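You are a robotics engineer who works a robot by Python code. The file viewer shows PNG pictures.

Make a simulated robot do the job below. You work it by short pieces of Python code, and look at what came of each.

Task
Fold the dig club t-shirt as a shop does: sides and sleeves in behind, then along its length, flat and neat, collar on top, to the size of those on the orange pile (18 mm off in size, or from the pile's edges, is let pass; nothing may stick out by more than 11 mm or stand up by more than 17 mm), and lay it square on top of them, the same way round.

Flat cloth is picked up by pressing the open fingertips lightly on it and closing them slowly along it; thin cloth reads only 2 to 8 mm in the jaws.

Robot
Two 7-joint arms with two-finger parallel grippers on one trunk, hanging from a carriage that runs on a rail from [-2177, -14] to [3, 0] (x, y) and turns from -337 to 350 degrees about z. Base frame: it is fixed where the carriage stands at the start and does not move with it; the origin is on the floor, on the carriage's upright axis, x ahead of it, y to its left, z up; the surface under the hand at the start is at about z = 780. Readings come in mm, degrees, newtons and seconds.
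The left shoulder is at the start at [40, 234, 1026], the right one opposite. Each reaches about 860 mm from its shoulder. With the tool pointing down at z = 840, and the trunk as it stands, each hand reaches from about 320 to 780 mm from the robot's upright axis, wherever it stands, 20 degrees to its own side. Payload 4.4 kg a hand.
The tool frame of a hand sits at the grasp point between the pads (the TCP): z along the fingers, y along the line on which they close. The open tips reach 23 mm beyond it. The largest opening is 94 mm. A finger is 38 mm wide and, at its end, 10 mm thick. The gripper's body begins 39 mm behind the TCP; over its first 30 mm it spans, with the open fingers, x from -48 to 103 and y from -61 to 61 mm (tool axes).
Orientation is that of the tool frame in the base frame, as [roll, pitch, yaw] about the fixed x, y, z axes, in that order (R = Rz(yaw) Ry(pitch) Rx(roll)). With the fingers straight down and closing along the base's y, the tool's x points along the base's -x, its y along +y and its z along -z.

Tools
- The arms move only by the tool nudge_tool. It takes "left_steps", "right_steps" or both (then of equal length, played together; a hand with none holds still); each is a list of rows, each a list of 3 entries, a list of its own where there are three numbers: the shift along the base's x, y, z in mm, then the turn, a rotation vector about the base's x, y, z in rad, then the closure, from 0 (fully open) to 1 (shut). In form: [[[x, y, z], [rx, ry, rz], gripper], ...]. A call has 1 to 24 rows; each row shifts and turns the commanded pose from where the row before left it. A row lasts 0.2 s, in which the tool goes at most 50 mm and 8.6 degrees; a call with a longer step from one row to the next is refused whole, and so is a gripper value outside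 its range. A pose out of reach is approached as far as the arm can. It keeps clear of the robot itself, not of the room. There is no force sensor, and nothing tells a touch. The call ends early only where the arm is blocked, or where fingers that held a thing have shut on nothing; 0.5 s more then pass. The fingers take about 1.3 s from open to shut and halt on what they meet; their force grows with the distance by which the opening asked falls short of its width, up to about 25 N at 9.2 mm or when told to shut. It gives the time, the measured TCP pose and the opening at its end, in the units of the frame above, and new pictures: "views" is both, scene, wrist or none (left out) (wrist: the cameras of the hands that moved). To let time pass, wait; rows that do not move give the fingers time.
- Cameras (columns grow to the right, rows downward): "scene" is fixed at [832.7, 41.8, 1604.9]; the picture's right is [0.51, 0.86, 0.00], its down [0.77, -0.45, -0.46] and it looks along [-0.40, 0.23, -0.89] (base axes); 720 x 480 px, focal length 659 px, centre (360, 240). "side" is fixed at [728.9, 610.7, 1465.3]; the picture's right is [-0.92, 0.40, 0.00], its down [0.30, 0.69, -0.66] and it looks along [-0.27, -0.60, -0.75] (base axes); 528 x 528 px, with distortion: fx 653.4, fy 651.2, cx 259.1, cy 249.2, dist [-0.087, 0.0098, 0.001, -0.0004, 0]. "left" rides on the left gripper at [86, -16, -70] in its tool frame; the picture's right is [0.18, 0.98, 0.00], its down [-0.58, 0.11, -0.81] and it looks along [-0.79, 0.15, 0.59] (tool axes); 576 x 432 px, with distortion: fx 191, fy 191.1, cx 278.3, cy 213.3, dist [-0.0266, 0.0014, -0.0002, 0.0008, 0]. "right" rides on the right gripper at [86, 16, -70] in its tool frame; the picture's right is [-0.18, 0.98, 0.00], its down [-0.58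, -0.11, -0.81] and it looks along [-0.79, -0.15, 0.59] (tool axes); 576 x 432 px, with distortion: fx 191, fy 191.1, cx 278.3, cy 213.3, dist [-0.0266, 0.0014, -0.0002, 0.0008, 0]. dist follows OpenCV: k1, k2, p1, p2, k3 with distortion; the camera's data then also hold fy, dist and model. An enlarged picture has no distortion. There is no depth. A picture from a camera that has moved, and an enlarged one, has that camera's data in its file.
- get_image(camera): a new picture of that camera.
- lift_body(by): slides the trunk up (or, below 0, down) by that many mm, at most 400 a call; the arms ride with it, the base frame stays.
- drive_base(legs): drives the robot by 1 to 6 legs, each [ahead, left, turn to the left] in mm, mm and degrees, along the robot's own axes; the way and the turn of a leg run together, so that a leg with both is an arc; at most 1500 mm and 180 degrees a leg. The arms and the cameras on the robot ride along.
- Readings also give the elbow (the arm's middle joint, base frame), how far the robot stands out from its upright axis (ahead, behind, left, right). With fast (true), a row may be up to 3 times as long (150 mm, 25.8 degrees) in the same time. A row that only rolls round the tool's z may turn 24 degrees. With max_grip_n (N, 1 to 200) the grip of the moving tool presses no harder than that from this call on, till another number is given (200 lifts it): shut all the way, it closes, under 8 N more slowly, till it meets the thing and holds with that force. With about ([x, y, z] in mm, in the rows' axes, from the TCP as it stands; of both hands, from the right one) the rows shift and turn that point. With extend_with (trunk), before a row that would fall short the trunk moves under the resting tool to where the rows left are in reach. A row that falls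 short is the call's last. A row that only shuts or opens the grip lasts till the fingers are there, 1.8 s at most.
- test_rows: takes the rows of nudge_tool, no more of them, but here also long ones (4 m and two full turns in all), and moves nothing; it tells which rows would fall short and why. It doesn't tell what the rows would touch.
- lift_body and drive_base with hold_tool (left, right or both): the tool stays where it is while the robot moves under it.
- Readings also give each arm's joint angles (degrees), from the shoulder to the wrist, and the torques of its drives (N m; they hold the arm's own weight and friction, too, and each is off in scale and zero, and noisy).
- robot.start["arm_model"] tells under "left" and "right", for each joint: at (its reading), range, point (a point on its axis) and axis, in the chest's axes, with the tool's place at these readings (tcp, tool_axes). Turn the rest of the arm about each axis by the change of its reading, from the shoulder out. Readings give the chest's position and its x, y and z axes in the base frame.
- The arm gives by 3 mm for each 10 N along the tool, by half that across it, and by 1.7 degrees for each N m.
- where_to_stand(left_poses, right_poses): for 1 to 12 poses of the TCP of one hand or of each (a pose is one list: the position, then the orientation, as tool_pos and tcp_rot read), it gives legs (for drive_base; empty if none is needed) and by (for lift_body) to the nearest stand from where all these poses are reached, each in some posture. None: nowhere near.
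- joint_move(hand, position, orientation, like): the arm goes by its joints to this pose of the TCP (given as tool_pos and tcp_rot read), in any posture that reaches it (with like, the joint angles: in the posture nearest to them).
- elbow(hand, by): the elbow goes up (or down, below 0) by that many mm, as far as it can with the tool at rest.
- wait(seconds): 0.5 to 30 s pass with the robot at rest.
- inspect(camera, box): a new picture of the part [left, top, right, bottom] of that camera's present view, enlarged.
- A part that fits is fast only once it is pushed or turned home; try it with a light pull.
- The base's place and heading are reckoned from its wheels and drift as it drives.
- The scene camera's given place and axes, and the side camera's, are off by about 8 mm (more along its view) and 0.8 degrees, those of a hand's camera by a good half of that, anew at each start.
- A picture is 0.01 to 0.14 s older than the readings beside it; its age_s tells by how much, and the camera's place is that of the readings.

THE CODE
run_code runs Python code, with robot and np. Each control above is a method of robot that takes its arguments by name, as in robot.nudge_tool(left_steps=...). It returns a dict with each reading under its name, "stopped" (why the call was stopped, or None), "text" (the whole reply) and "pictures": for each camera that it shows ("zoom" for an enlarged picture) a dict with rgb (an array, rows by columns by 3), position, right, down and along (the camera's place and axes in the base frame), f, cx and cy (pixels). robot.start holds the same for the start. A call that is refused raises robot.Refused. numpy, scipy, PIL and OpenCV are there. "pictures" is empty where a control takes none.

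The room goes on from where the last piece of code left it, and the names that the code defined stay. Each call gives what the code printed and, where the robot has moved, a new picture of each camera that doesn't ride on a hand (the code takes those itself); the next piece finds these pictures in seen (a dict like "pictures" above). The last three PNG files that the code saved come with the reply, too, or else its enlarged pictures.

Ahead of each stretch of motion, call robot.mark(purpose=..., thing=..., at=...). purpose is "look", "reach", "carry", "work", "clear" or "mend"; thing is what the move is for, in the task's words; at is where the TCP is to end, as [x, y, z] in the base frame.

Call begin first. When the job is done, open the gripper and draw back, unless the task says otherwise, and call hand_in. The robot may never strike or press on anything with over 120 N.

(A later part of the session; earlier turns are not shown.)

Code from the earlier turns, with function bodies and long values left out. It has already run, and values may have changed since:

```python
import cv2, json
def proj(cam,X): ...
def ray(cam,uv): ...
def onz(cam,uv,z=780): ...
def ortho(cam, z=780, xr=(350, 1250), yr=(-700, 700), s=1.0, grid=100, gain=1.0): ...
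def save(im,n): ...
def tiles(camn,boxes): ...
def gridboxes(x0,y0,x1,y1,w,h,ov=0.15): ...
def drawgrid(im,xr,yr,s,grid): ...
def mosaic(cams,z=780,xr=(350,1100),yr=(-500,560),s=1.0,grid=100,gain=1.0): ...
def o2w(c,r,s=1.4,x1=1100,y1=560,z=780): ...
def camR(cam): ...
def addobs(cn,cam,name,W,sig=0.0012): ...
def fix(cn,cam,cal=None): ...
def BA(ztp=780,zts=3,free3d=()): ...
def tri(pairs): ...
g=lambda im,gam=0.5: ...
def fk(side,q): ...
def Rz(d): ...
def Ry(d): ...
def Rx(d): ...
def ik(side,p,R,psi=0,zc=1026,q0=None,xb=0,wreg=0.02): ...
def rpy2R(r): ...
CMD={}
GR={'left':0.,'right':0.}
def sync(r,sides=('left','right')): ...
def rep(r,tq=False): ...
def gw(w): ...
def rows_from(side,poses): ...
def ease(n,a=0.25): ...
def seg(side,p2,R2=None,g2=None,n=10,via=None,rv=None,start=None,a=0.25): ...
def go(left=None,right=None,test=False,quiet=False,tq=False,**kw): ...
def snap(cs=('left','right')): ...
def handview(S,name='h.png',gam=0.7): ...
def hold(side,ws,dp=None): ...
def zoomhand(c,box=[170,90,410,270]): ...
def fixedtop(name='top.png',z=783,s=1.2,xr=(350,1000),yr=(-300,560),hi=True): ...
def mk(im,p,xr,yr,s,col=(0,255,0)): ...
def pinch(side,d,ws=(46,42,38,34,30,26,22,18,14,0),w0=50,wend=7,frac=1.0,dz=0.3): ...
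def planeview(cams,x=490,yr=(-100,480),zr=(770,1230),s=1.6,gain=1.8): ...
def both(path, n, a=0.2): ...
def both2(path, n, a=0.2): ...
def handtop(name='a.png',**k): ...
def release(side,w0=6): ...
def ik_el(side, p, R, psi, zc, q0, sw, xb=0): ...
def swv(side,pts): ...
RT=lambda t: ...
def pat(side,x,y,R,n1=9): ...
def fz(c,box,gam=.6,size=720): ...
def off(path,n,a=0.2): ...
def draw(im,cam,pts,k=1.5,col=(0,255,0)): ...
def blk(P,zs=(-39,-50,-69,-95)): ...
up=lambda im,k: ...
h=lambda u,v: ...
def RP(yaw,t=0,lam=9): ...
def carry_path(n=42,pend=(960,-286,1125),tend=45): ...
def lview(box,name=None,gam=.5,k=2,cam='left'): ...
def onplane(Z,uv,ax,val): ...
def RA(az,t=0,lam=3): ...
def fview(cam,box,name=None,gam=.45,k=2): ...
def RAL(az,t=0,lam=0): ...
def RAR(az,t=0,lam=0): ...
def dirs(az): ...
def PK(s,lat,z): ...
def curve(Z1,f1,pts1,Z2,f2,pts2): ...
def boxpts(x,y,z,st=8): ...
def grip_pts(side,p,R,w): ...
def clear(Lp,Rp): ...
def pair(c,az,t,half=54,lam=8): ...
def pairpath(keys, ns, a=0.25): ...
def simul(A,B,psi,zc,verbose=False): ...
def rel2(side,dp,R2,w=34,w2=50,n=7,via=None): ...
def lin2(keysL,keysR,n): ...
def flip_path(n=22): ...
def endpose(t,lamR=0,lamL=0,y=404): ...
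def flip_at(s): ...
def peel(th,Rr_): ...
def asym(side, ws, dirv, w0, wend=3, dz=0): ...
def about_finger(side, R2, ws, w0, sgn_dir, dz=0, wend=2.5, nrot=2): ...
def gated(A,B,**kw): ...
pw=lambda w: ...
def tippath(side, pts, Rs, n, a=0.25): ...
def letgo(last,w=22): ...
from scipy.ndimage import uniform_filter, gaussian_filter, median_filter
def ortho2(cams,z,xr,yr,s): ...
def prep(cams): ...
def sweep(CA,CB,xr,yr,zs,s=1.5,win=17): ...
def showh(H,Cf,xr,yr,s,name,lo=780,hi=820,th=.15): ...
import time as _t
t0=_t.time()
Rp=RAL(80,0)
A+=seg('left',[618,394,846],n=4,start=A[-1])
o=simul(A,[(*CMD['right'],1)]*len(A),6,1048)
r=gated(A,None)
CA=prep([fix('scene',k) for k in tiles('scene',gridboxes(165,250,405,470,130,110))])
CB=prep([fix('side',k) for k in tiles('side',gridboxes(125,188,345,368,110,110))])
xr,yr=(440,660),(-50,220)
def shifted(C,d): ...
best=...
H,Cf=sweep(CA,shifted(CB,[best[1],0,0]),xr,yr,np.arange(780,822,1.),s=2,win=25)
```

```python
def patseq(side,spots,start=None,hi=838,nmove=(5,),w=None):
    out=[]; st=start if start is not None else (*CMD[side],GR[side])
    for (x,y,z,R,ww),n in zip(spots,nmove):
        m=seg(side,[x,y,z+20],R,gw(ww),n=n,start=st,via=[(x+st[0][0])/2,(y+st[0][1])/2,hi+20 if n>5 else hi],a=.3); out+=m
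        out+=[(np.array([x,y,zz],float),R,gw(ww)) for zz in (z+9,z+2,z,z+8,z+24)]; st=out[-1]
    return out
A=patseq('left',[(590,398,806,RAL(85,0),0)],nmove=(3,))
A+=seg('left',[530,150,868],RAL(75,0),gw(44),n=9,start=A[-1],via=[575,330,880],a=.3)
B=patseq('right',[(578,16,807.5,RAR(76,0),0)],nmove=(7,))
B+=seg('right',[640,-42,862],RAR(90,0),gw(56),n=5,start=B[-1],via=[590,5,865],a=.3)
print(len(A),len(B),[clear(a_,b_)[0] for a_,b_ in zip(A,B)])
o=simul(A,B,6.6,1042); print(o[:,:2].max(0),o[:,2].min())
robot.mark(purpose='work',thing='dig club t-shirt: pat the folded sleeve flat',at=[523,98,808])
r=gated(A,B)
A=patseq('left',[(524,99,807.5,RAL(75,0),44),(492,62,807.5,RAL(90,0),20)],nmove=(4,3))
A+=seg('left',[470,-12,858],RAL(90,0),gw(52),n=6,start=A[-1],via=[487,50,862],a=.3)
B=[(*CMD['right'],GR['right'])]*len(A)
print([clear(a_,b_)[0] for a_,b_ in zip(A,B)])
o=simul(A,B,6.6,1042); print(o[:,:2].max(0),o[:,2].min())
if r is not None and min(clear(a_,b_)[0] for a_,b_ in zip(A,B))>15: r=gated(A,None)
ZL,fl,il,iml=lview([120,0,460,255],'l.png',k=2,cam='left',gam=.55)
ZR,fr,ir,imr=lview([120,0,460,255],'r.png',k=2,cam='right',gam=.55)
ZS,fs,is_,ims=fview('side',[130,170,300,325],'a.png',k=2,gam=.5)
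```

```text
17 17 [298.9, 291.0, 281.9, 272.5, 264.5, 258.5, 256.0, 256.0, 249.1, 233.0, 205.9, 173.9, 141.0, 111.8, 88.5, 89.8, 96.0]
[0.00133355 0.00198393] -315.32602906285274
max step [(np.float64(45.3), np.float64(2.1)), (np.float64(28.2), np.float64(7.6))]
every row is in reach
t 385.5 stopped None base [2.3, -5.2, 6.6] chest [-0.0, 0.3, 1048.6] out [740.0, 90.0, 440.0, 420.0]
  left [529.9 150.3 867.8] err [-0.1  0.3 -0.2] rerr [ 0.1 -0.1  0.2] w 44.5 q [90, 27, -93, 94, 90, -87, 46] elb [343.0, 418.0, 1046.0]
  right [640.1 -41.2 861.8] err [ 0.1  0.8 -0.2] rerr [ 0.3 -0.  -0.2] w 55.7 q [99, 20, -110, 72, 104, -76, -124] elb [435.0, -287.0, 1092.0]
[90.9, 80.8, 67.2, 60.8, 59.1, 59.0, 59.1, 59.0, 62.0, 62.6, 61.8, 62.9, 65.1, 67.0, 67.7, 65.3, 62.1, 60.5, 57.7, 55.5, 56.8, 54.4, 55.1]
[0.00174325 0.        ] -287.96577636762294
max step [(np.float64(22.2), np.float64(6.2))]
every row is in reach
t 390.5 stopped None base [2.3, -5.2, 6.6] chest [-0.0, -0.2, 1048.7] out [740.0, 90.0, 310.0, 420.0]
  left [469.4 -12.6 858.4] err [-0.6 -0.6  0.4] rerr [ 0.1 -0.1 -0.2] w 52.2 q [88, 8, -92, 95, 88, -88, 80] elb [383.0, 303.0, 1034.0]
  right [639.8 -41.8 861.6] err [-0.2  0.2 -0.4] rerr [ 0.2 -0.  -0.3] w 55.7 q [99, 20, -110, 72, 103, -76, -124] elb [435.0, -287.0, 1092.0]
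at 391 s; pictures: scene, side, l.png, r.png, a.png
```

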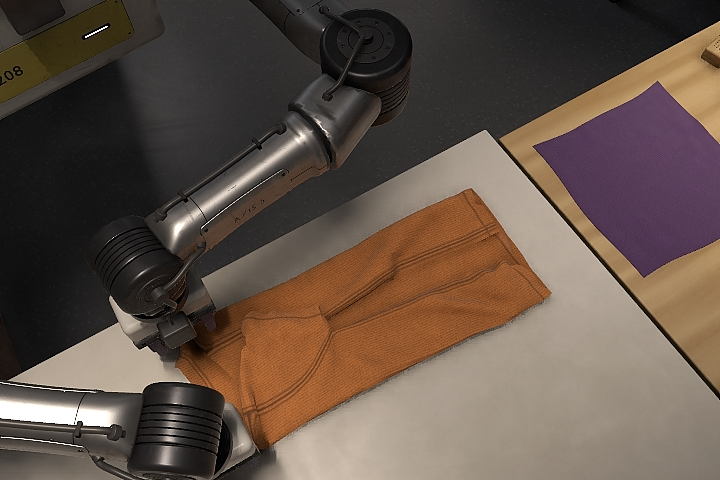

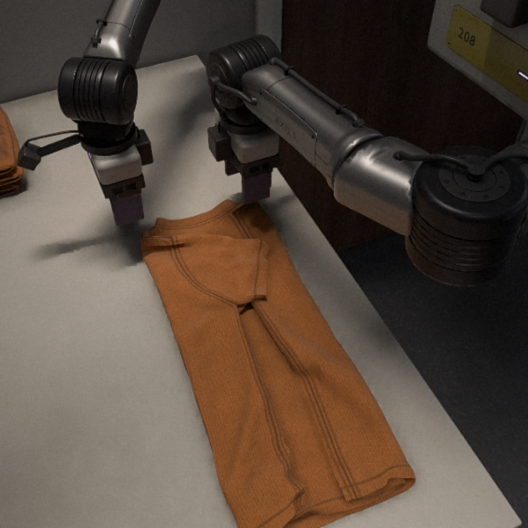

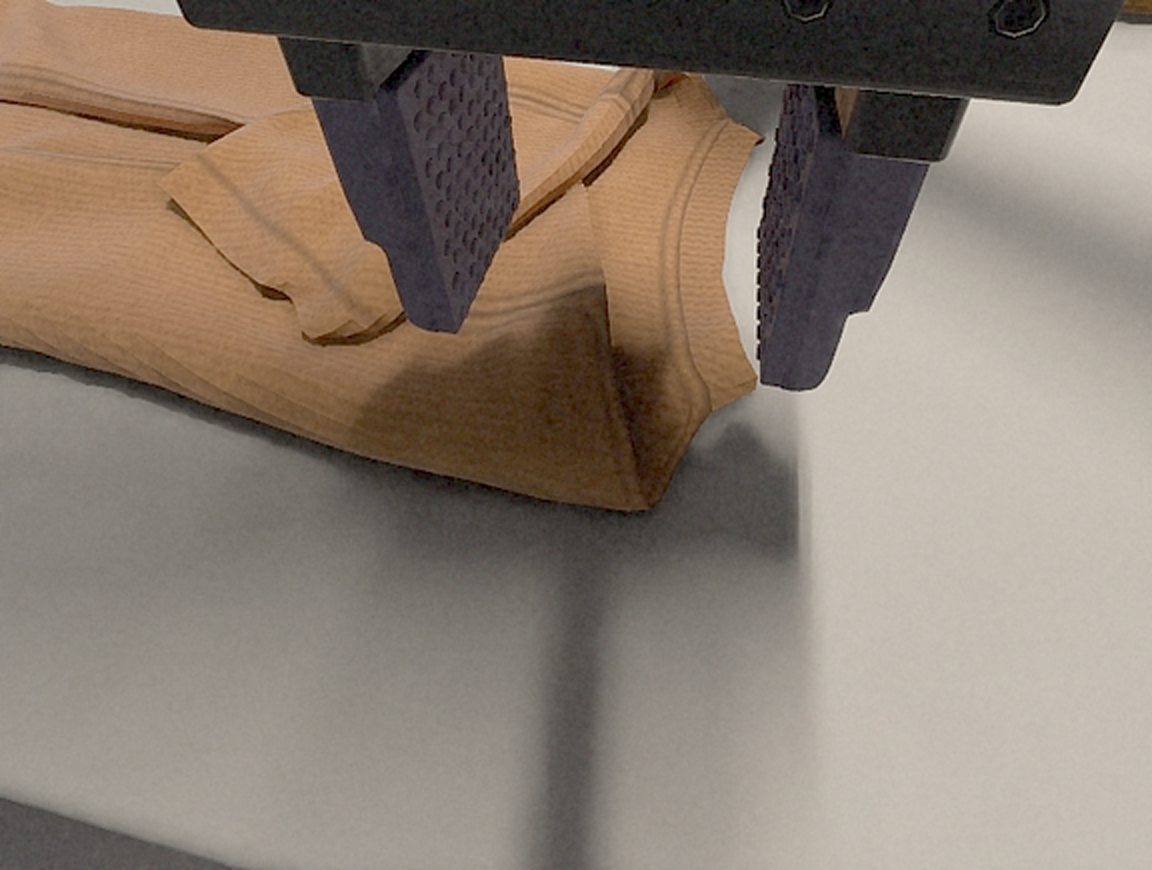

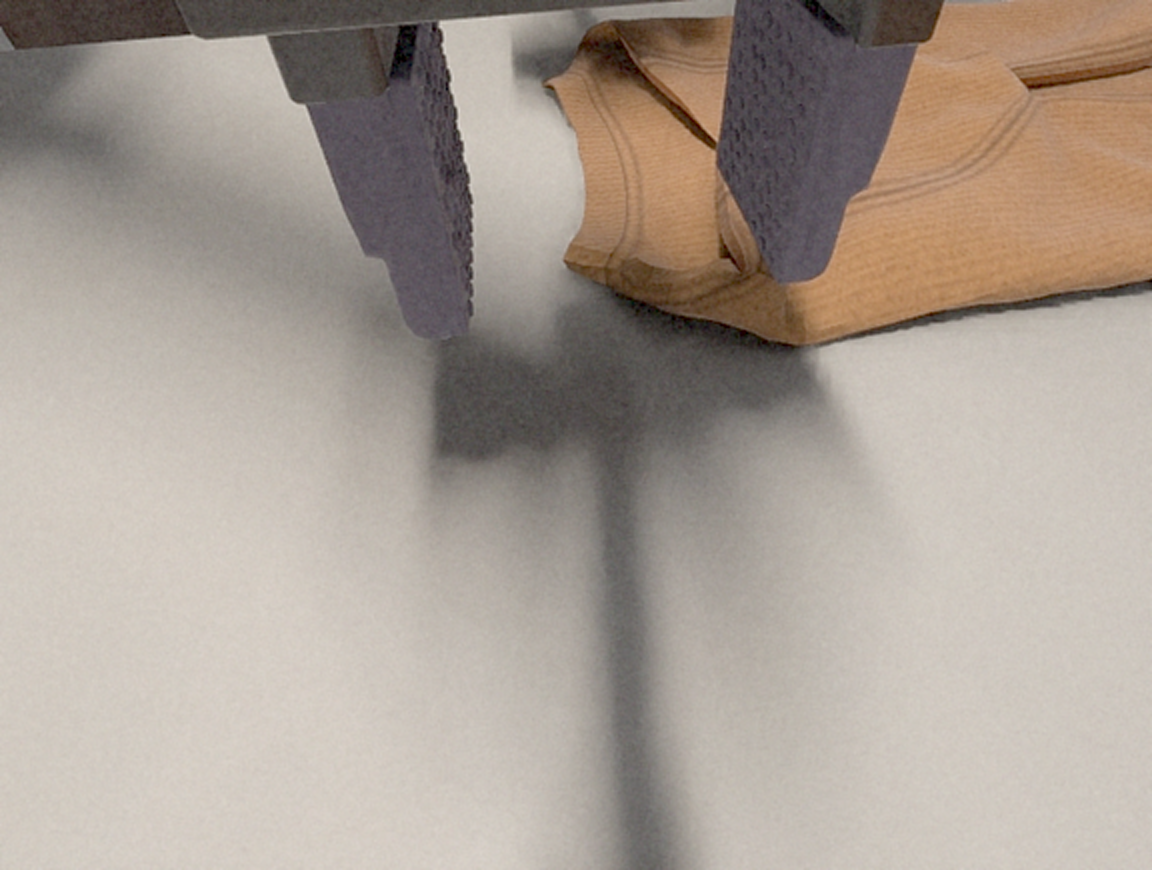

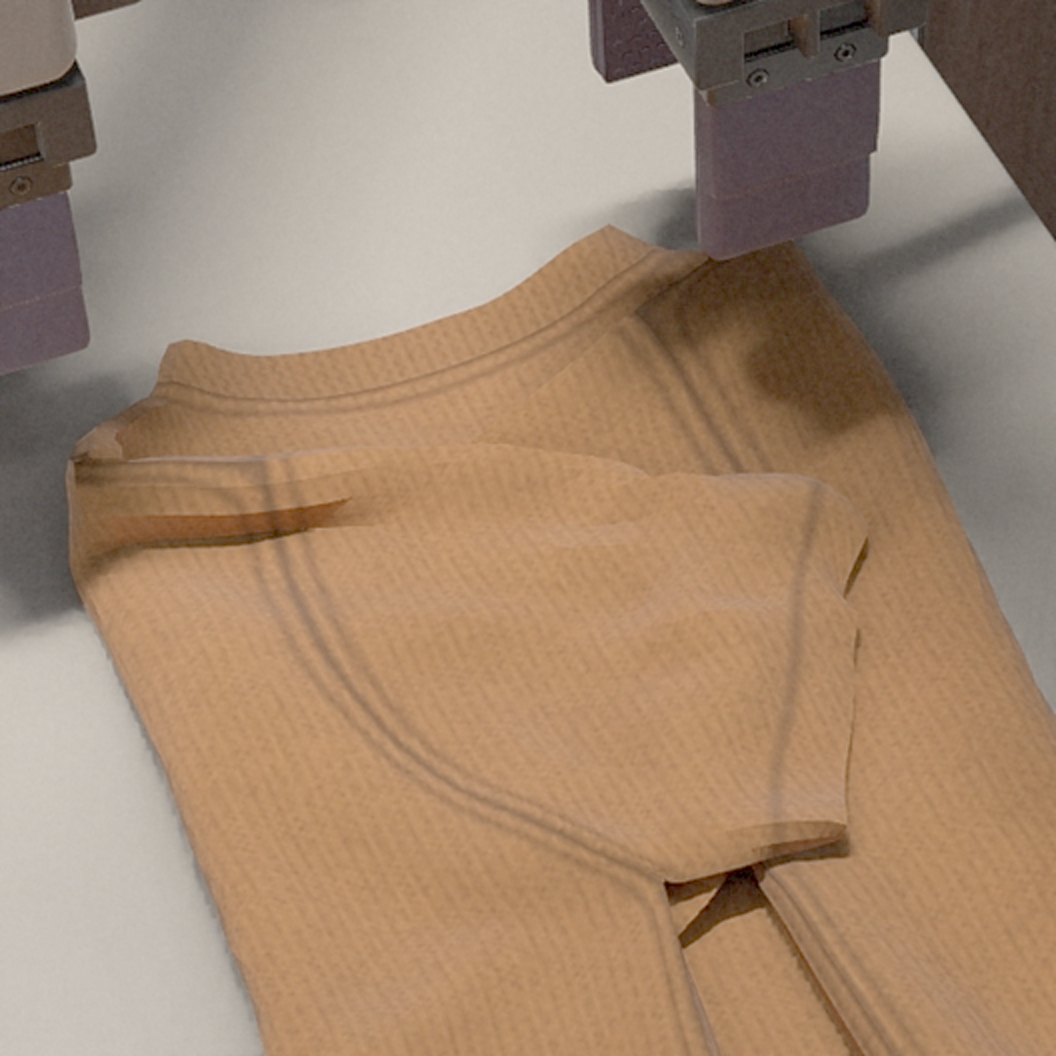

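```python
ZR,fr,ir,imr=lview([205,135,315,215],'r.png',k=2,cam='right',gam=.55)
ZL,fl,il,iml=lview([215,85,315,175],'l.png',k=2,cam='left',gam=.45)
ZS,fs,is_,ims=fview('side',[130,205,190,265],'a.png',k=2,gam=.5)
```

```text
at 391 s; pictures: r.png, l.png, a.png
```

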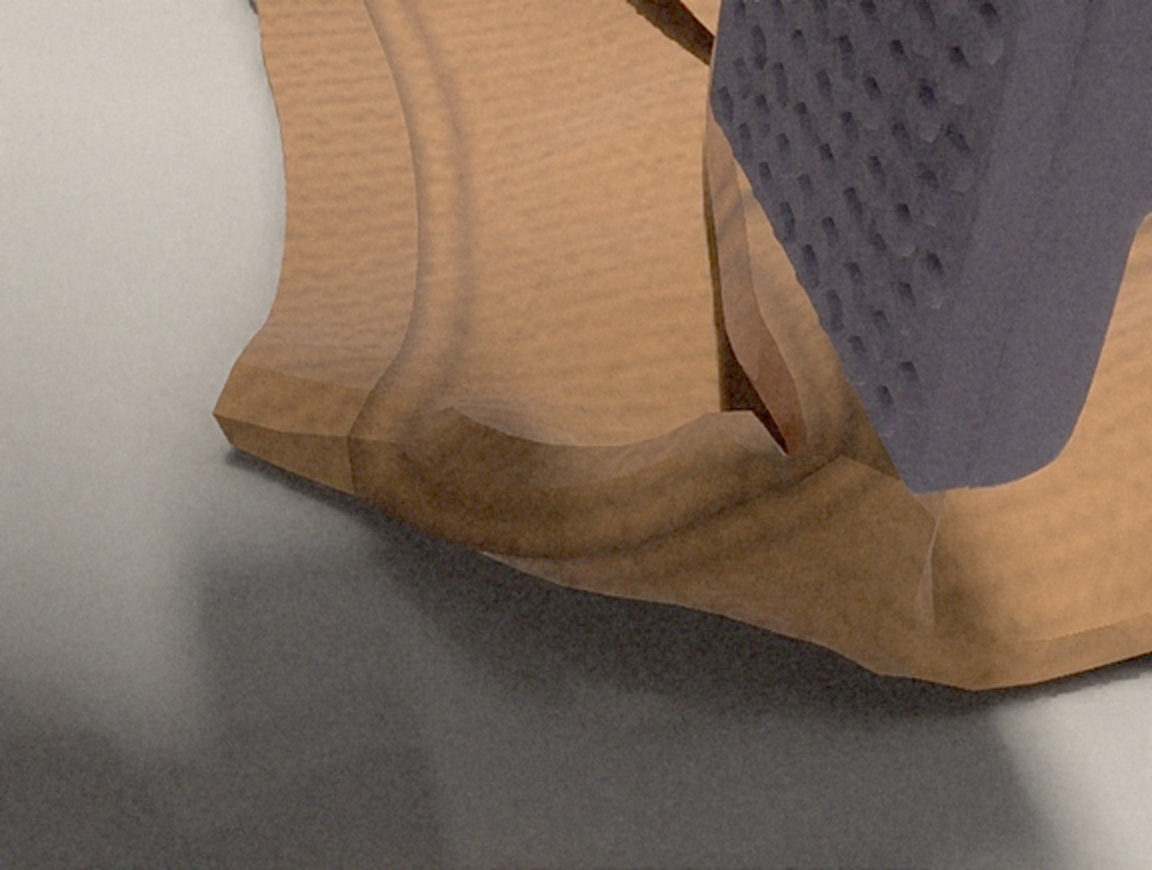

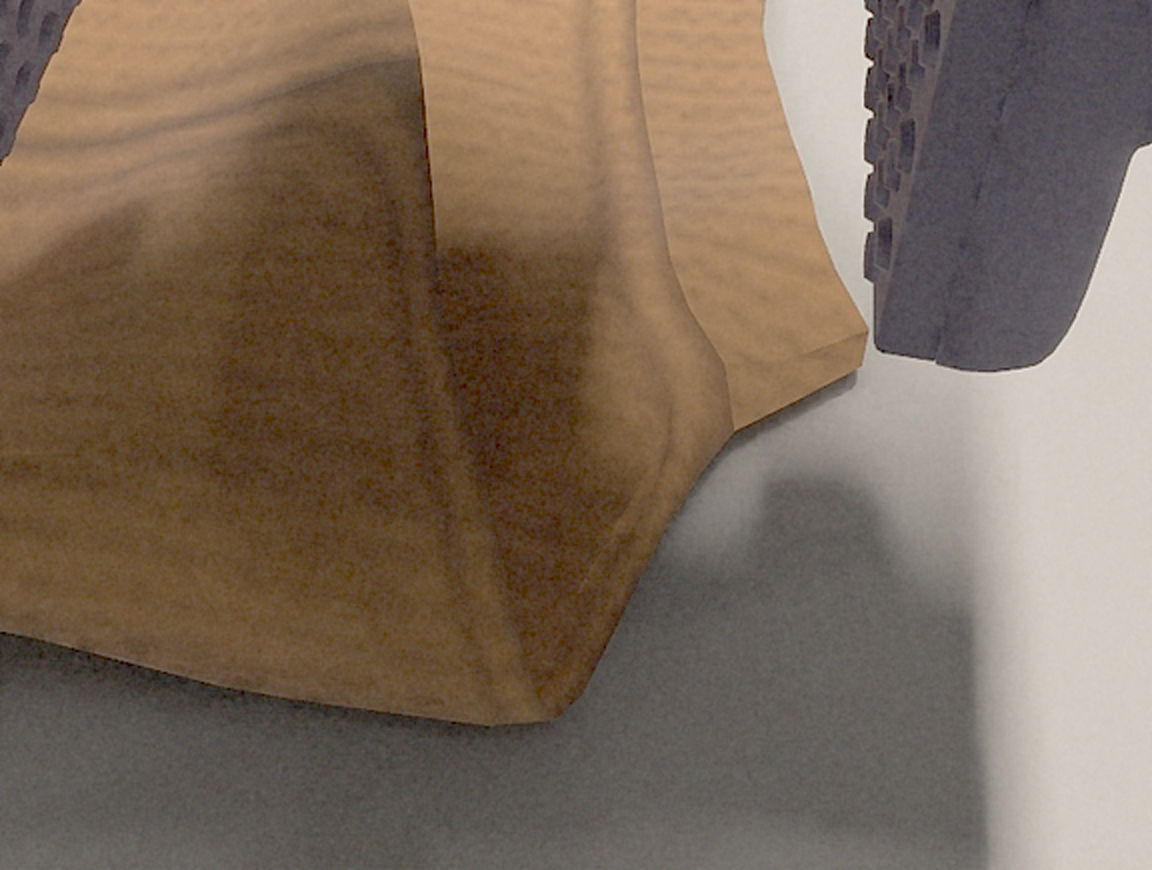

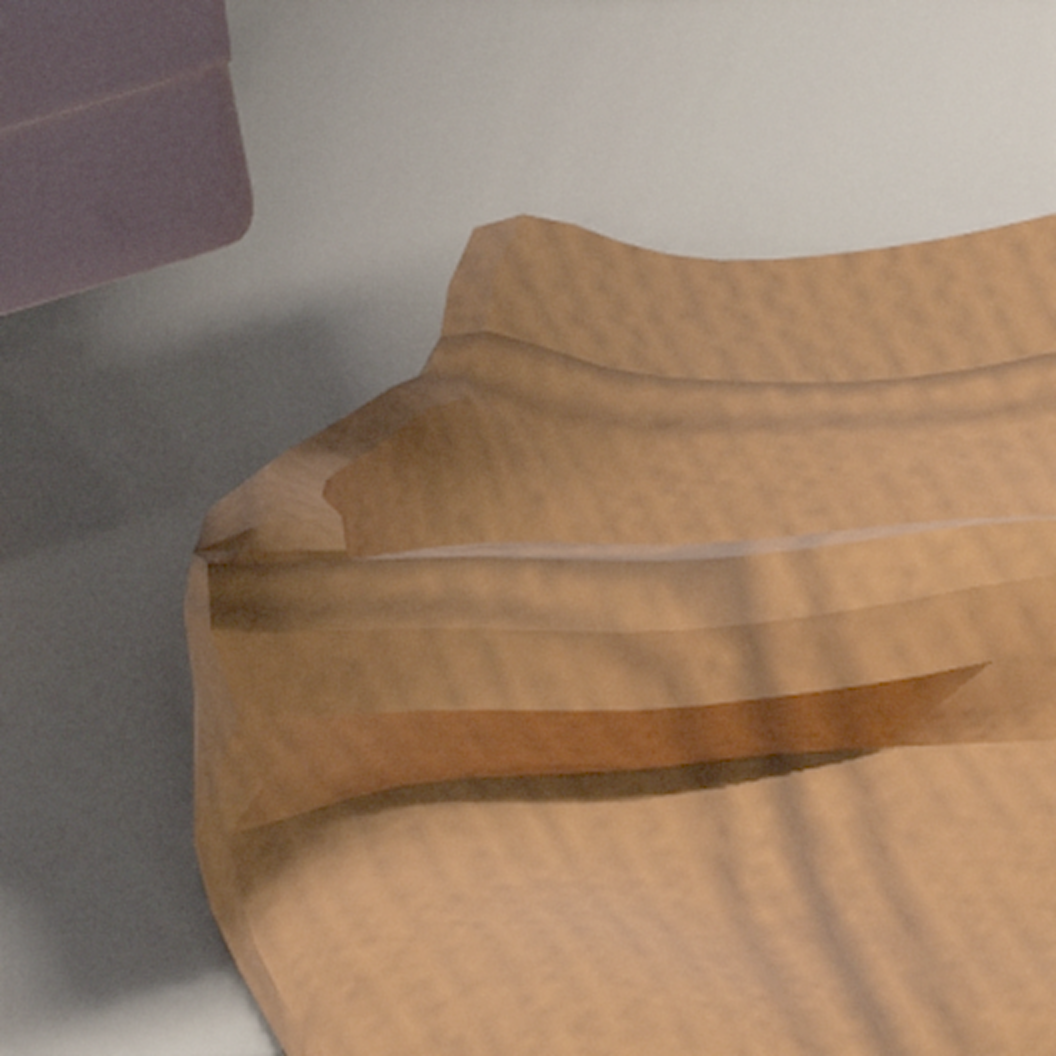

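```python
print('far neck',tri([(ZR,fr(214,414)),(ZS,fs(472,231))]),'far neck base',tri([(ZR,fr(350,437)),(ZS,fs(441,338))]))
print('seam top',tri([(ZR,fr(842,455)),(ZS,fs(207,562))]),'pleat',tri([(ZR,fr(935,632)),(ZS,fs(240,830))]))
for uv in ((232,447),(355,495),(560,585),(720,612),(880,674),(975,690),(1150,652)): print('R outline',uv,onz(ZR,fr(*uv),785)[0].round(),onz(ZR,fr(*uv),792)[0].round())
for uv in ((865,332),(735,430),(650,560),(555,720),(495,726),(0,632)): print('L outline',uv,onz(ZL,fl(*uv),787)[0].round(),onz(ZL,fl(*uv),797)[0].round())
for uv in ((530,700),(470,450),(438,270),(420,60)): print('L flap edge',uv,onz(ZL,fl(*uv),803)[0].round())
ZC,fc,ic,imc=fview('scene',[420,170,580,320],'c.png',k=1,gam=.6)
sc=fix('scene',robot.get_image(camera='scene')['pictures']['scene'])
print(onz(sc,(470,188),790),onz(sc,(551,292),786))
```

```text
far neck (array([597.38364909, -48.61319706, 788.45085184]), [0.6, 0.6]) far neck base (array([603.74418134, -36.61780721, 789.79869708]), [0.5, 0.5])
seam top (array([631.19220893,  -1.67547457, 810.19675761]), [0.8, 0.8]) pleat (array([634.46142996,   8.18477199, 789.89823364]), [0.5, 0.5])
R outline (232, 447) [598. -47. 785.] [604. -48. 792.]
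R outline (355, 495) [606. -37. 785.] [612. -38. 792.]
R outline (560, 585) [620. -21. 785.] [625. -22. 792.]
R outline (720, 612) [625.  -7. 785.] [630. -10. 792.]
R outline (880, 674) [634.   4. 785.] [638.   1. 792.]
R outline (975, 690) [637.  11. 785.] [641.   8. 792.]
R outline (1150, 652) [636.  28. 785.] [641.  24. 792.]
L outline (865, 332) [486. -45. 787.] [479. -43. 797.]
L outline (735, 430) [475. -34. 787.] [469. -33. 797.]
L outline (650, 560) [463. -28. 787.] [457. -28. 797.]
L outline (555, 720) [449. -22. 787.] [445. -22. 797.]
L outline (495, 726) [448. -18. 787.] [444. -18. 797.]
L outline (0, 632) [448.  21. 787.] [444.  18. 797.]
L flap edge (530, 700) [443. -21. 803.]
L flap edge (470, 450) [460. -14. 803.]
L flap edge (438, 270) [475.  -9. 803.]
L flap edge (420, 60) [496.  -3. 803.]
[[465.29777619 430.46873098 790.        ]] [[654.3554159  429.90059793 786.        ]]
at 391 s; pictures: c.png
```

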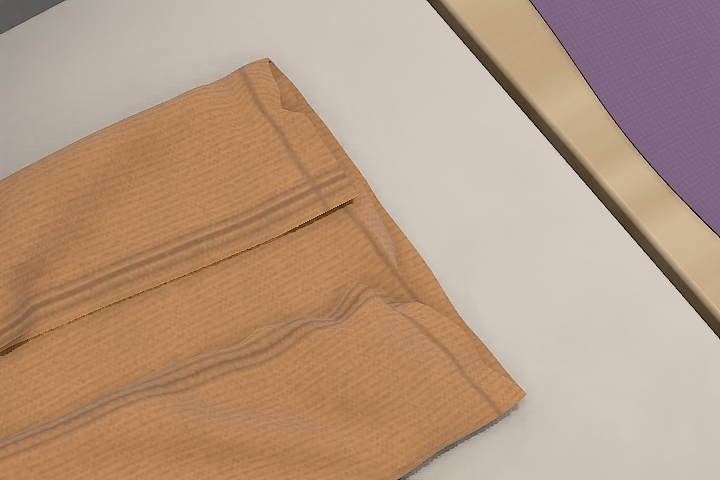

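```python
RLg=RAL(88,4); RRg=RAR(118,4)
pl=np.array([458,-23,804.3])-np.r_[RLg[:2,2]*23,0]; pr=np.array([633,-9,804.3])-np.r_[RRg[:2,2]*23,0]
A=seg('left',pl+[0,0,24],RLg,gw(46),n=5); A+=seg('left',pl,n=5,start=A[-1])
B=seg('right',pr+[0,0,30],RRg,gw(50),n=5); B+=seg('right',pr,n=5,start=B[-1])
o=simul(A,B,6.6,1048); print(o[:,:2].max(0),o[:,2].min(),clear(A[-1],B[-1]))
robot.mark(purpose='reach',thing='shoulder corners of the dig club t-shirt',at=[float(v) for v in pl.round()])
r=gated(A,B,tq=True)
ZL,fl,il,iml=lview([170,60,390,225],'l.png',k=2,cam='left',gam=.45)
ZR,fr,ir,imr=lview([170,60,390,225],'r.png',k=2,cam='right',gam=.5)
```

```text
[0.00013645 0.00143107] -285.6654841470695 (62.9, 778.8, 778.9)
max step [(np.float64(8.4), np.float64(1.1)), (np.float64(10.4), np.float64(6.9))]
every row is in reach
t 393.0 stopped None base [2.3, -5.2, 6.6] chest [0.4, -0.1, 1049.0] out [750.0, 90.0, 300.0, 390.0]
  left [458.7 -24.8 805.4] err [ 0.8 -0.2  1.1] rerr [-0.  -0.1  0. ] w 46.2 q [85, 5, -97, 93, 84, -87, 81] elb [385.0, 280.0, 1011.0]
    tq [21.91, -0.8, 8.1, 0.06, 0.06, 0.01, 0.03]
  right [634.7  -9.9 806.1] err [0.9 0.5 1.8] rerr [ 0.1  0.  -0.1] w 49.6 q [92, 17, -108, 68, 102, -73, -152] elb [440.0, -266.0, 1050.0]
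    tq [22.67, 1.35, 6.7, -0.58, -0.38, 0.21, -0.14]
at 393 s; pictures: scene, side, l.png, r.png
```

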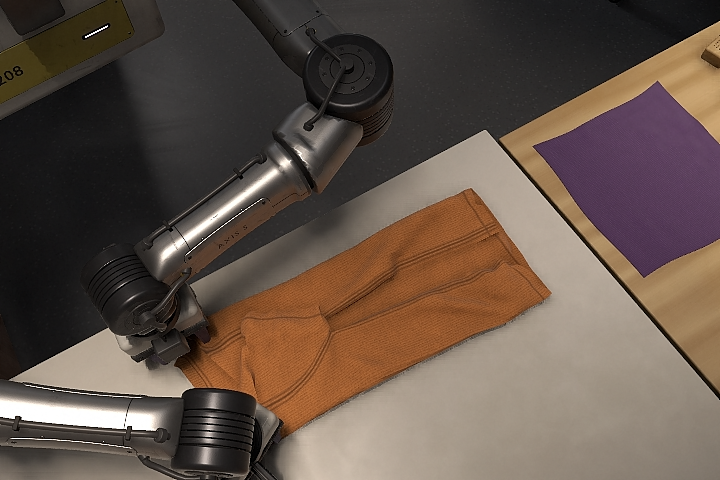

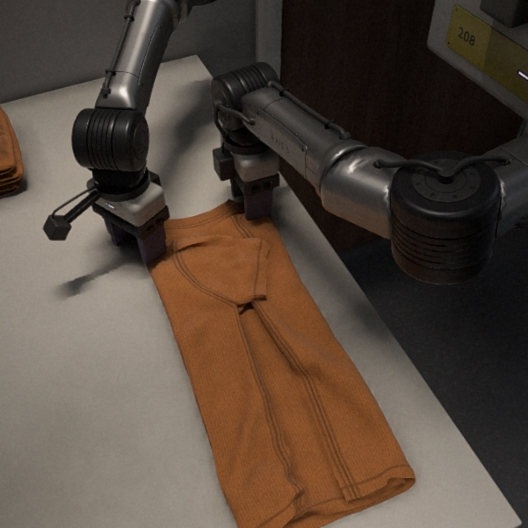

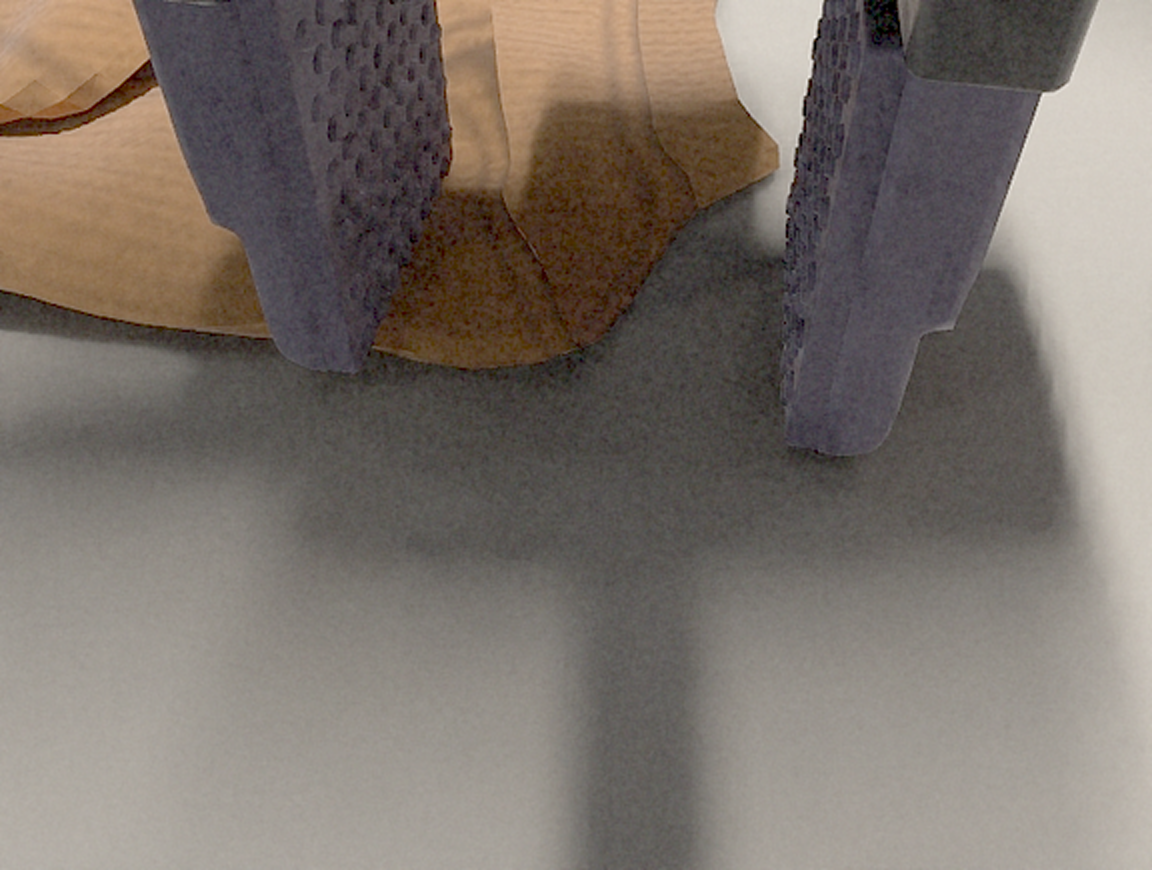

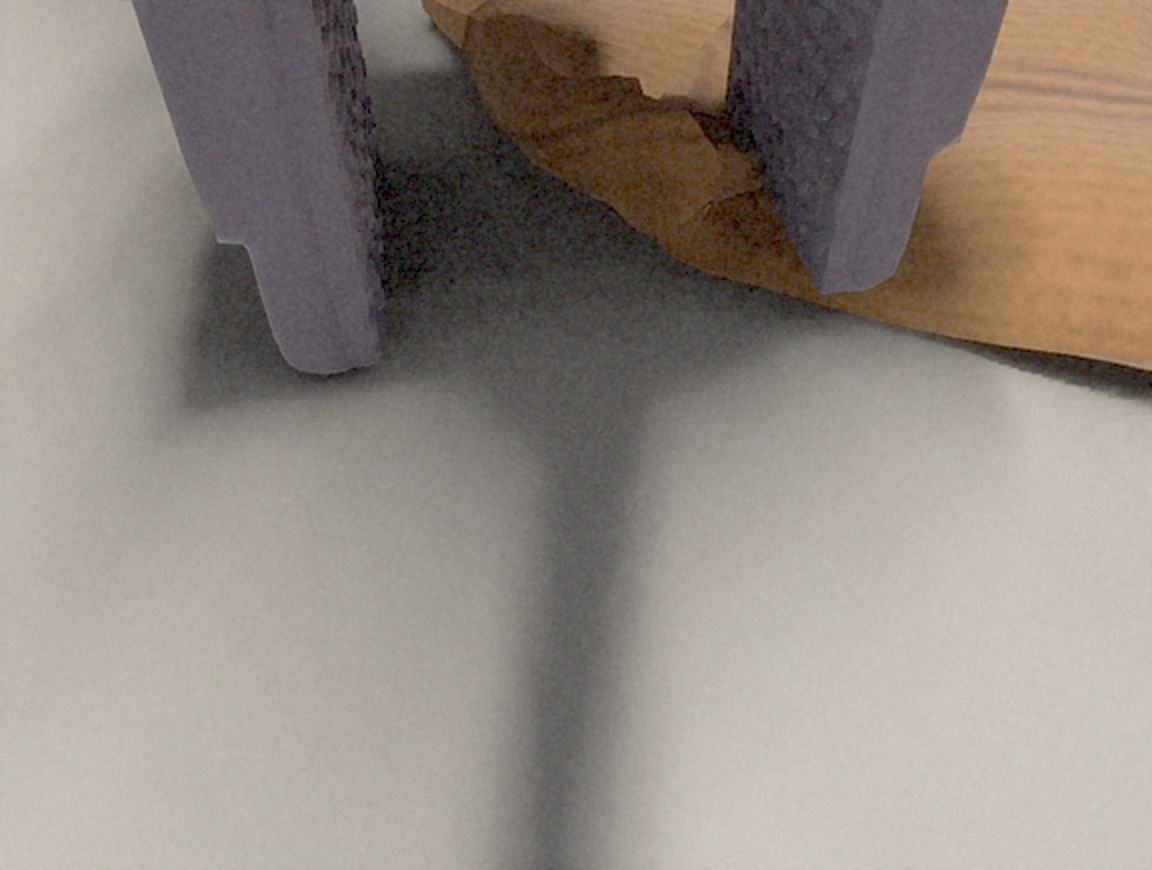

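```python
A=hold('left',[40,34,28,22,16,0,0,0],dp=[0,0,1.2]); B=hold('right',[43,36,29,22,16,0,0,0],dp=[0,0,1.2])
r=go(A,B,tq=True)
ZL,fl,il,iml=lview([170,60,390,225],'l.png',k=2,cam='left',gam=.45)
ZR,fr,ir,imr=lview([170,60,390,225],'r.png',k=2,cam='right',gam=.5)
ZS,fs,is_,ims=fview('side',[110,160,300,325],'a.png',k=2,gam=.5)
```

```text
t 405.6 stopped None base [2.3, -5.2, 6.6] chest [0.4, 0.3, 1048.9] out [750.0, 90.0, 300.0, 390.0]
  left [458.7 -24.2 806.6] err [0.8 0.4 1.1] rerr [-0.1 -0.1 -0. ] w 7.4 q [85, 5, -97, 93, 84, -87, 81] elb [385.0, 280.0, 1011.0]
    tq [21.29, -0.54, 7.59, 0.23, 0.05, 0.05, 0.02]
  right [634.6  -9.  807.4] err [0.8 1.4 1.9] rerr [ 0.4  0.2 -0. ] w 8.0 q [92, 17, -107, 68, 102, -73, -153] elb [440.0, -266.0, 1049.0]
    tq [22.42, 1.36, 6.13, -1.53, -0.55, 0.09, -0.22]
at 406 s; pictures: scene, side, l.png, r.png, a.png
```

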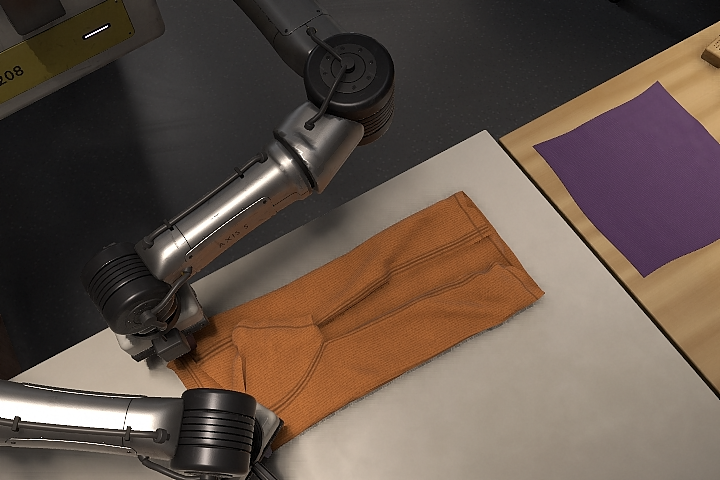

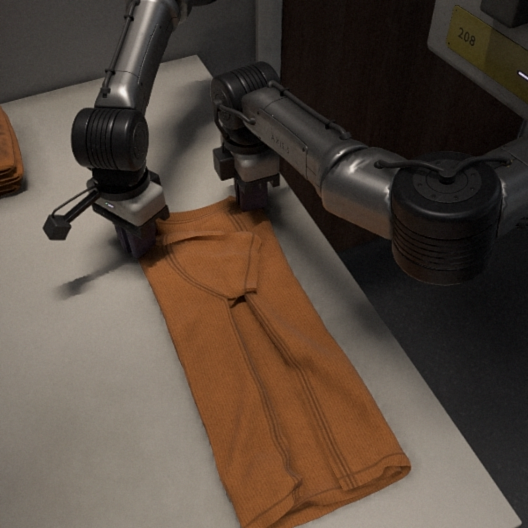

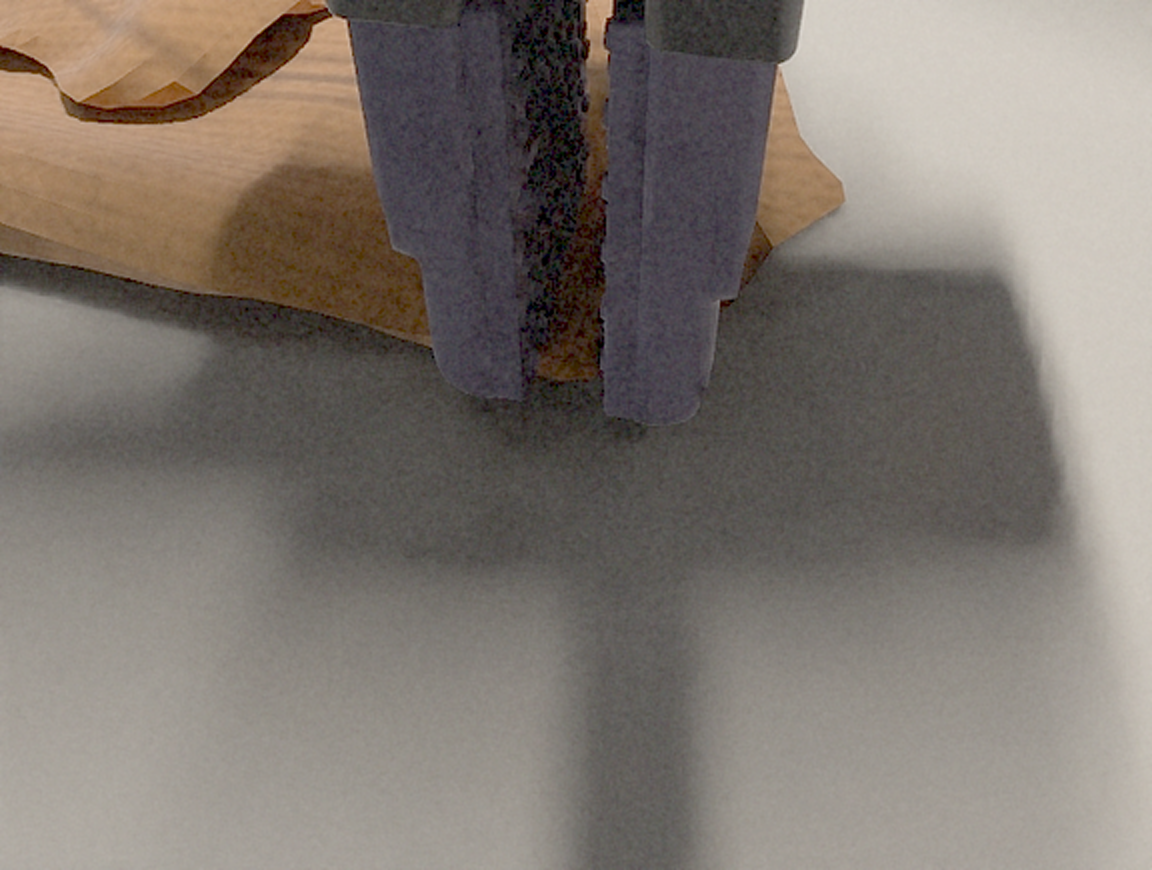

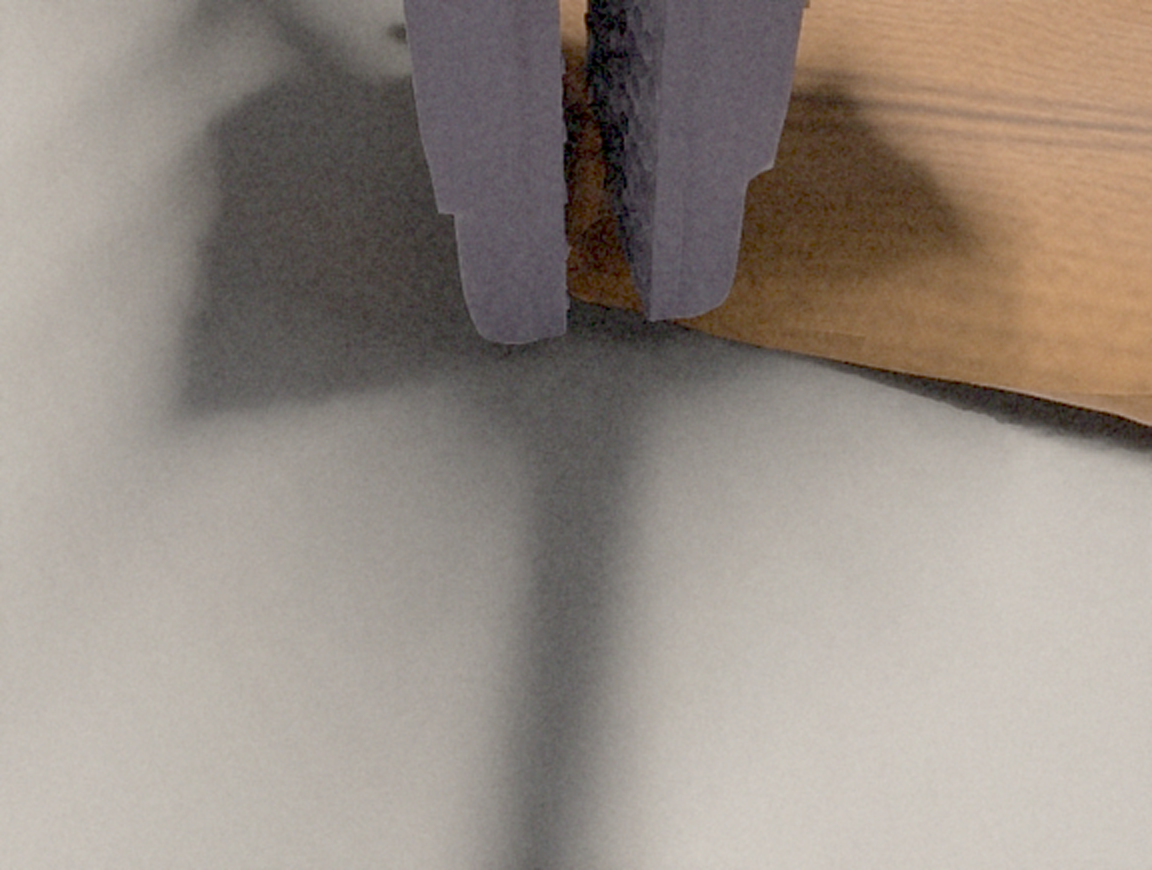

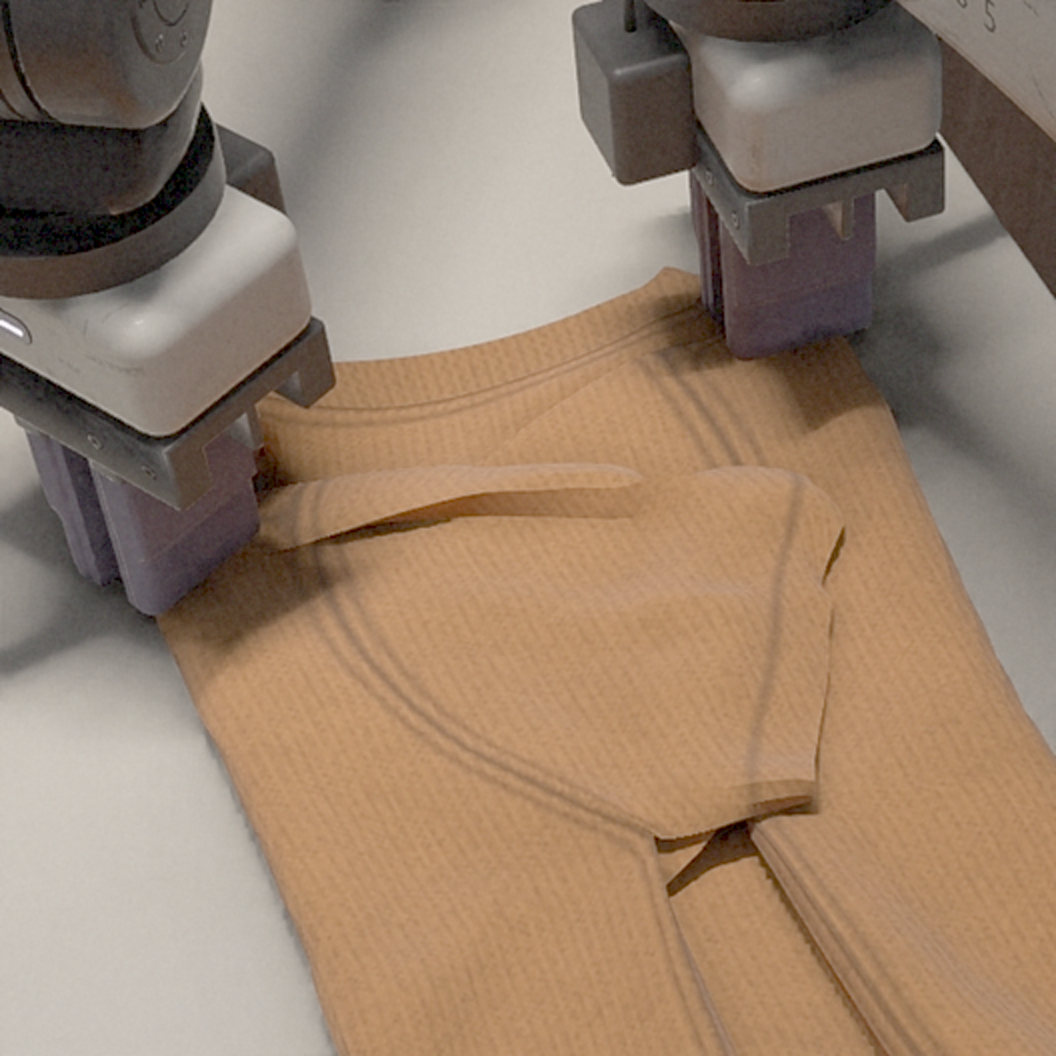

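```python
A=tippath('left',[[459,-22,860],[460,-6,938],[463,42,990],[466,110,1010],[468,166,990]],[RAL(89,14),RAL(90,20),RAL(90,12),RAL(90,-2),RAL(90,-12)],20,a=.2)
B=tippath('right',[[635,-12,852],[636,0,927],[639,44,977],[642,108,996],[644,158,979]],[RAR(113,14),RAR(107,20,3),RAR(102,20,7),RAR(96,17,10),RAR(90,13,10)],20,a=.2)
o=simul(A,B,6.6,1049); print(o.round().T)
ql,qr=None,None
for psi in (20,35,45,52): simul([A[-1]],[B[-1]],psi,1049,True)
for t in (-25,-35):
  for psi in (48,52,55):
    RL_=RAL(92,t);RR_=RAR(68,t,5)
    ql,el,_=ik('left',np.array([472,325,800.])-RL_[:,2]*23,RL_,psi,1049,[80,-6,-78,40,105,-93,-4]); qr,er,_=ik('right',np.array([647,311,800.])-RR_[:,2]*23,RR_,psi,1049,[90,25,-107,46,99,-99,-111]); print(t,psi,round(el),ql.round(),round(er),qr.round())
r=go(A,B,test=True)
```

```text
[[   0.    0.    0.    0.    0.    0.    0.    0.    0.    0.    0.    0.    0.    0.    0.    0.    0.    0.    0.    0.]
 [   0.    0.    0.    0.    0.    0.    0.    0.    0.    0.    0.    0.    0.    0.    0.    0.    0.    0.    0.    0.]
 [-269. -274. -281. -288. -295. -302. -307. -309. -309. -304. -296. -285. -270. -252. -232. -212. -188. -169. -156. -148.]
 [  93.   93.   92.   91.   90.   90.   89.   89.   89.   90.   92.   94.   96.   98.  100.  102.  104.  105.  106.  106.]
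 [  69.   69.   69.   69.   69.   71.   71.   72.   72.   72.   72.   71.   70.   68.   66.   63.   60.   57.   55.   53.]]
0 [ 468.  171. 1012.] [ 95  19 -77  94 102 -95  57] 0.0 [ 265.  446. 1086.] | [ 640.  153. 1001.] [ 109   20 -104   73  103  -73 -107] 0.0 [ 477. -181. 1157.]
0 [ 468.  171. 1012.] [  89   -2  -68   78   93 -103   47] 0.0 [ 229.  394. 1054.] | [ 640.  153. 1001.] [ 112   43 -106   90   98  -75  -97] 0.0 [ 527. -199. 1153.]
0 [ 468.  171. 1012.] [  90  -15  -68   67   92 -103   38] 0.0 [ 200.  358. 1063.] | [ 640.  153. 1001.] [ 114   58 -105  100   94  -79  -93] 0.0 [ 554. -204. 1132.]
0 [ 468.  171. 1012.] [102 -21 -84  59 110 -91  30] 0.1 [ 172.  335. 1125.] | [ 640.  153. 1001.] [ 114   69 -102  105   91  -84  -91] 0.0 [ 569. -204. 1108.]
-25 48 0 [ 78.  -5. -82.  51. 100. -86.   8.] 0 [  87.   11. -109.   26.   98. -103.  -98.]
-25 52 0 [ 79. -12. -82.  43. 100. -87.   4.] 0 [  89.   21. -109.   39.  100. -102.  -91.]
-25 55 0 [ 79. -18. -82.  36. 100. -88.  -1.] 0 [  90.   28. -109.   46.  100. -101.  -87.]
-35 48 0 [ 76.  -5. -78.  46. 105. -88.   3.] 16 [  84.    3. -109.   10.   94. -110. -107.]
-35 52 0 [ 77. -13. -78.  36. 105. -89.  -3.] 4 [  84.    8. -111.   10.   96. -112. -107.]
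-35 55 0 [ 78. -21. -78.  25. 105. -91.  -8.] 0 [  86.   18. -111.   26.   99. -111.  -99.]
max step [(np.float64(23.2), np.float64(4.1)), (np.float64(20.3), np.float64(3.1))]
every row is in reach
at 406 s; pictures: scene, side
```

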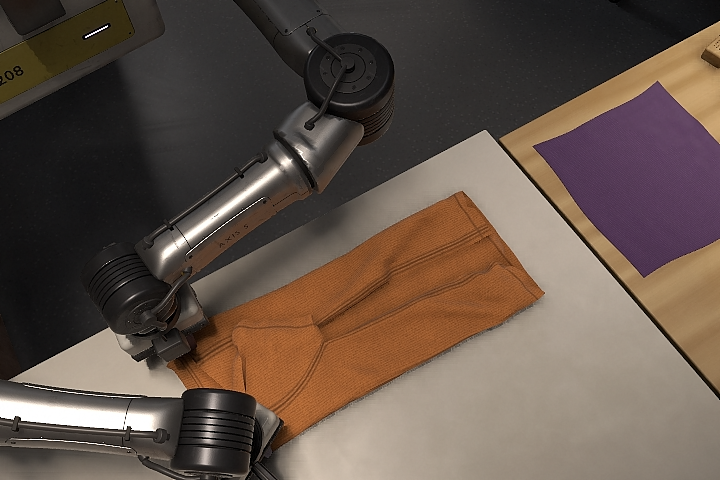

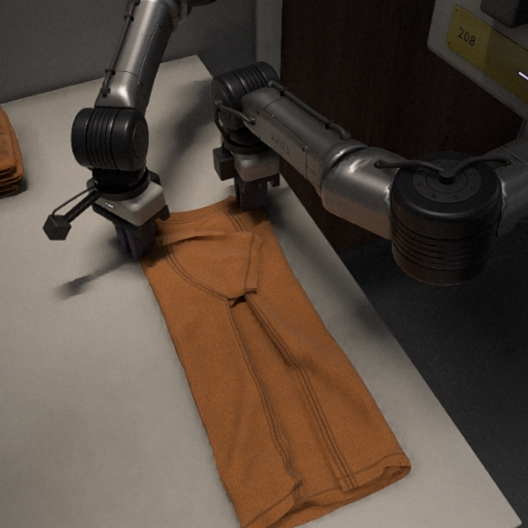

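```python
robot.mark(purpose='work',thing='dig club t-shirt: fold along its length',at=[472,335,818])
r=go(A,B)
fixedtop('top.png',z=790,s=1.4,xr=(380,900),yr=(-100,500))
ZS,fs,is_,ims=fview('side',[120,170,420,500],'a.png',k=2,gam=.5)
ZL,fl,il,iml=lview([60,0,520,300],'l.png',k=2,cam='left',gam=.5)
```

```text
t 406.8 stopped stopped in row 5 (left hand): the held thing left the tool; the commanded pose is now the measured one base [2.3, -5.2, 6.6] chest [0.4, -0.4, 1050.3] out [750.0, 90.0, 300.0, 410.0]
  left [459.  -27.6 860.2] err [  -9.  -198.4 -152.3] rerr [23.1 -0.6 -1.3] w 0.0 q [91, 2, -96, 92, 89, -95, 82] elb [388.9, 260.0, 1051.0]
  right [636.5 -16.4 855.4] err [  -3.5 -169.3 -145.7] rerr [-3.7  9.3 26.3] w 4.0 q [94, 20, -104, 69, 108, -74, -152] elb [437.0, -288.0, 1067.0]
t: 406.8
left_tool_pos: [459.0, -27.6, 860.2]
left_tcp_rot: [168.9, 0.3, 178.6]
left_gripper_width: 0.0
left_joint angles: [90.6, 1.7, -95.8, 91.6, 88.7, -95.3, 82.0]
left_joint torques: [22.71, -0.1, 8.67, -0.76, 0.06, -0.15, 0.01]
left_elbow: [388.9, 260.0, 1051.0]
right_tool_pos: [636.5, -16.4, 855.4]
right_tcp_rot: [-168.7, 0.0, 24.3]
right_gripper_width: 4.0
right_joint angles: [93.9, 20.1, -103.7, 69.1, 108.1, -74.4, -152.3]
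right_joint torques: [24.62, 0.68, 8.37, -1.14, 0.06, 0.12, -0.24]
right_elbow: [437.0, -288.0, 1067.0]
left joints allow a turn about the tool's z of: [250.0, -90.0]
right joints allow a turn about the tool's z of: [340.0, -20.0]
trunk travel left (down, up): [-187.0, 583.0]
robot x, y, heading: [2.3, -5.2, 6.6]
stands out: [750.0, 90.0, 300.0, 410.0]
chest position: [0.4, -0.4, 1050.3]
chest axes: [[0.9937, 0.1119, 0.0003], [-0.1119, 0.9937, -0.0003], [-0.0003, 0.0003, 1.0]]
stopped in row 5 (left hand): the held thing left the tool; the commanded pose is now the measured one
at 407 s; pictures: scene, side, top.png, a.png, l.png
```

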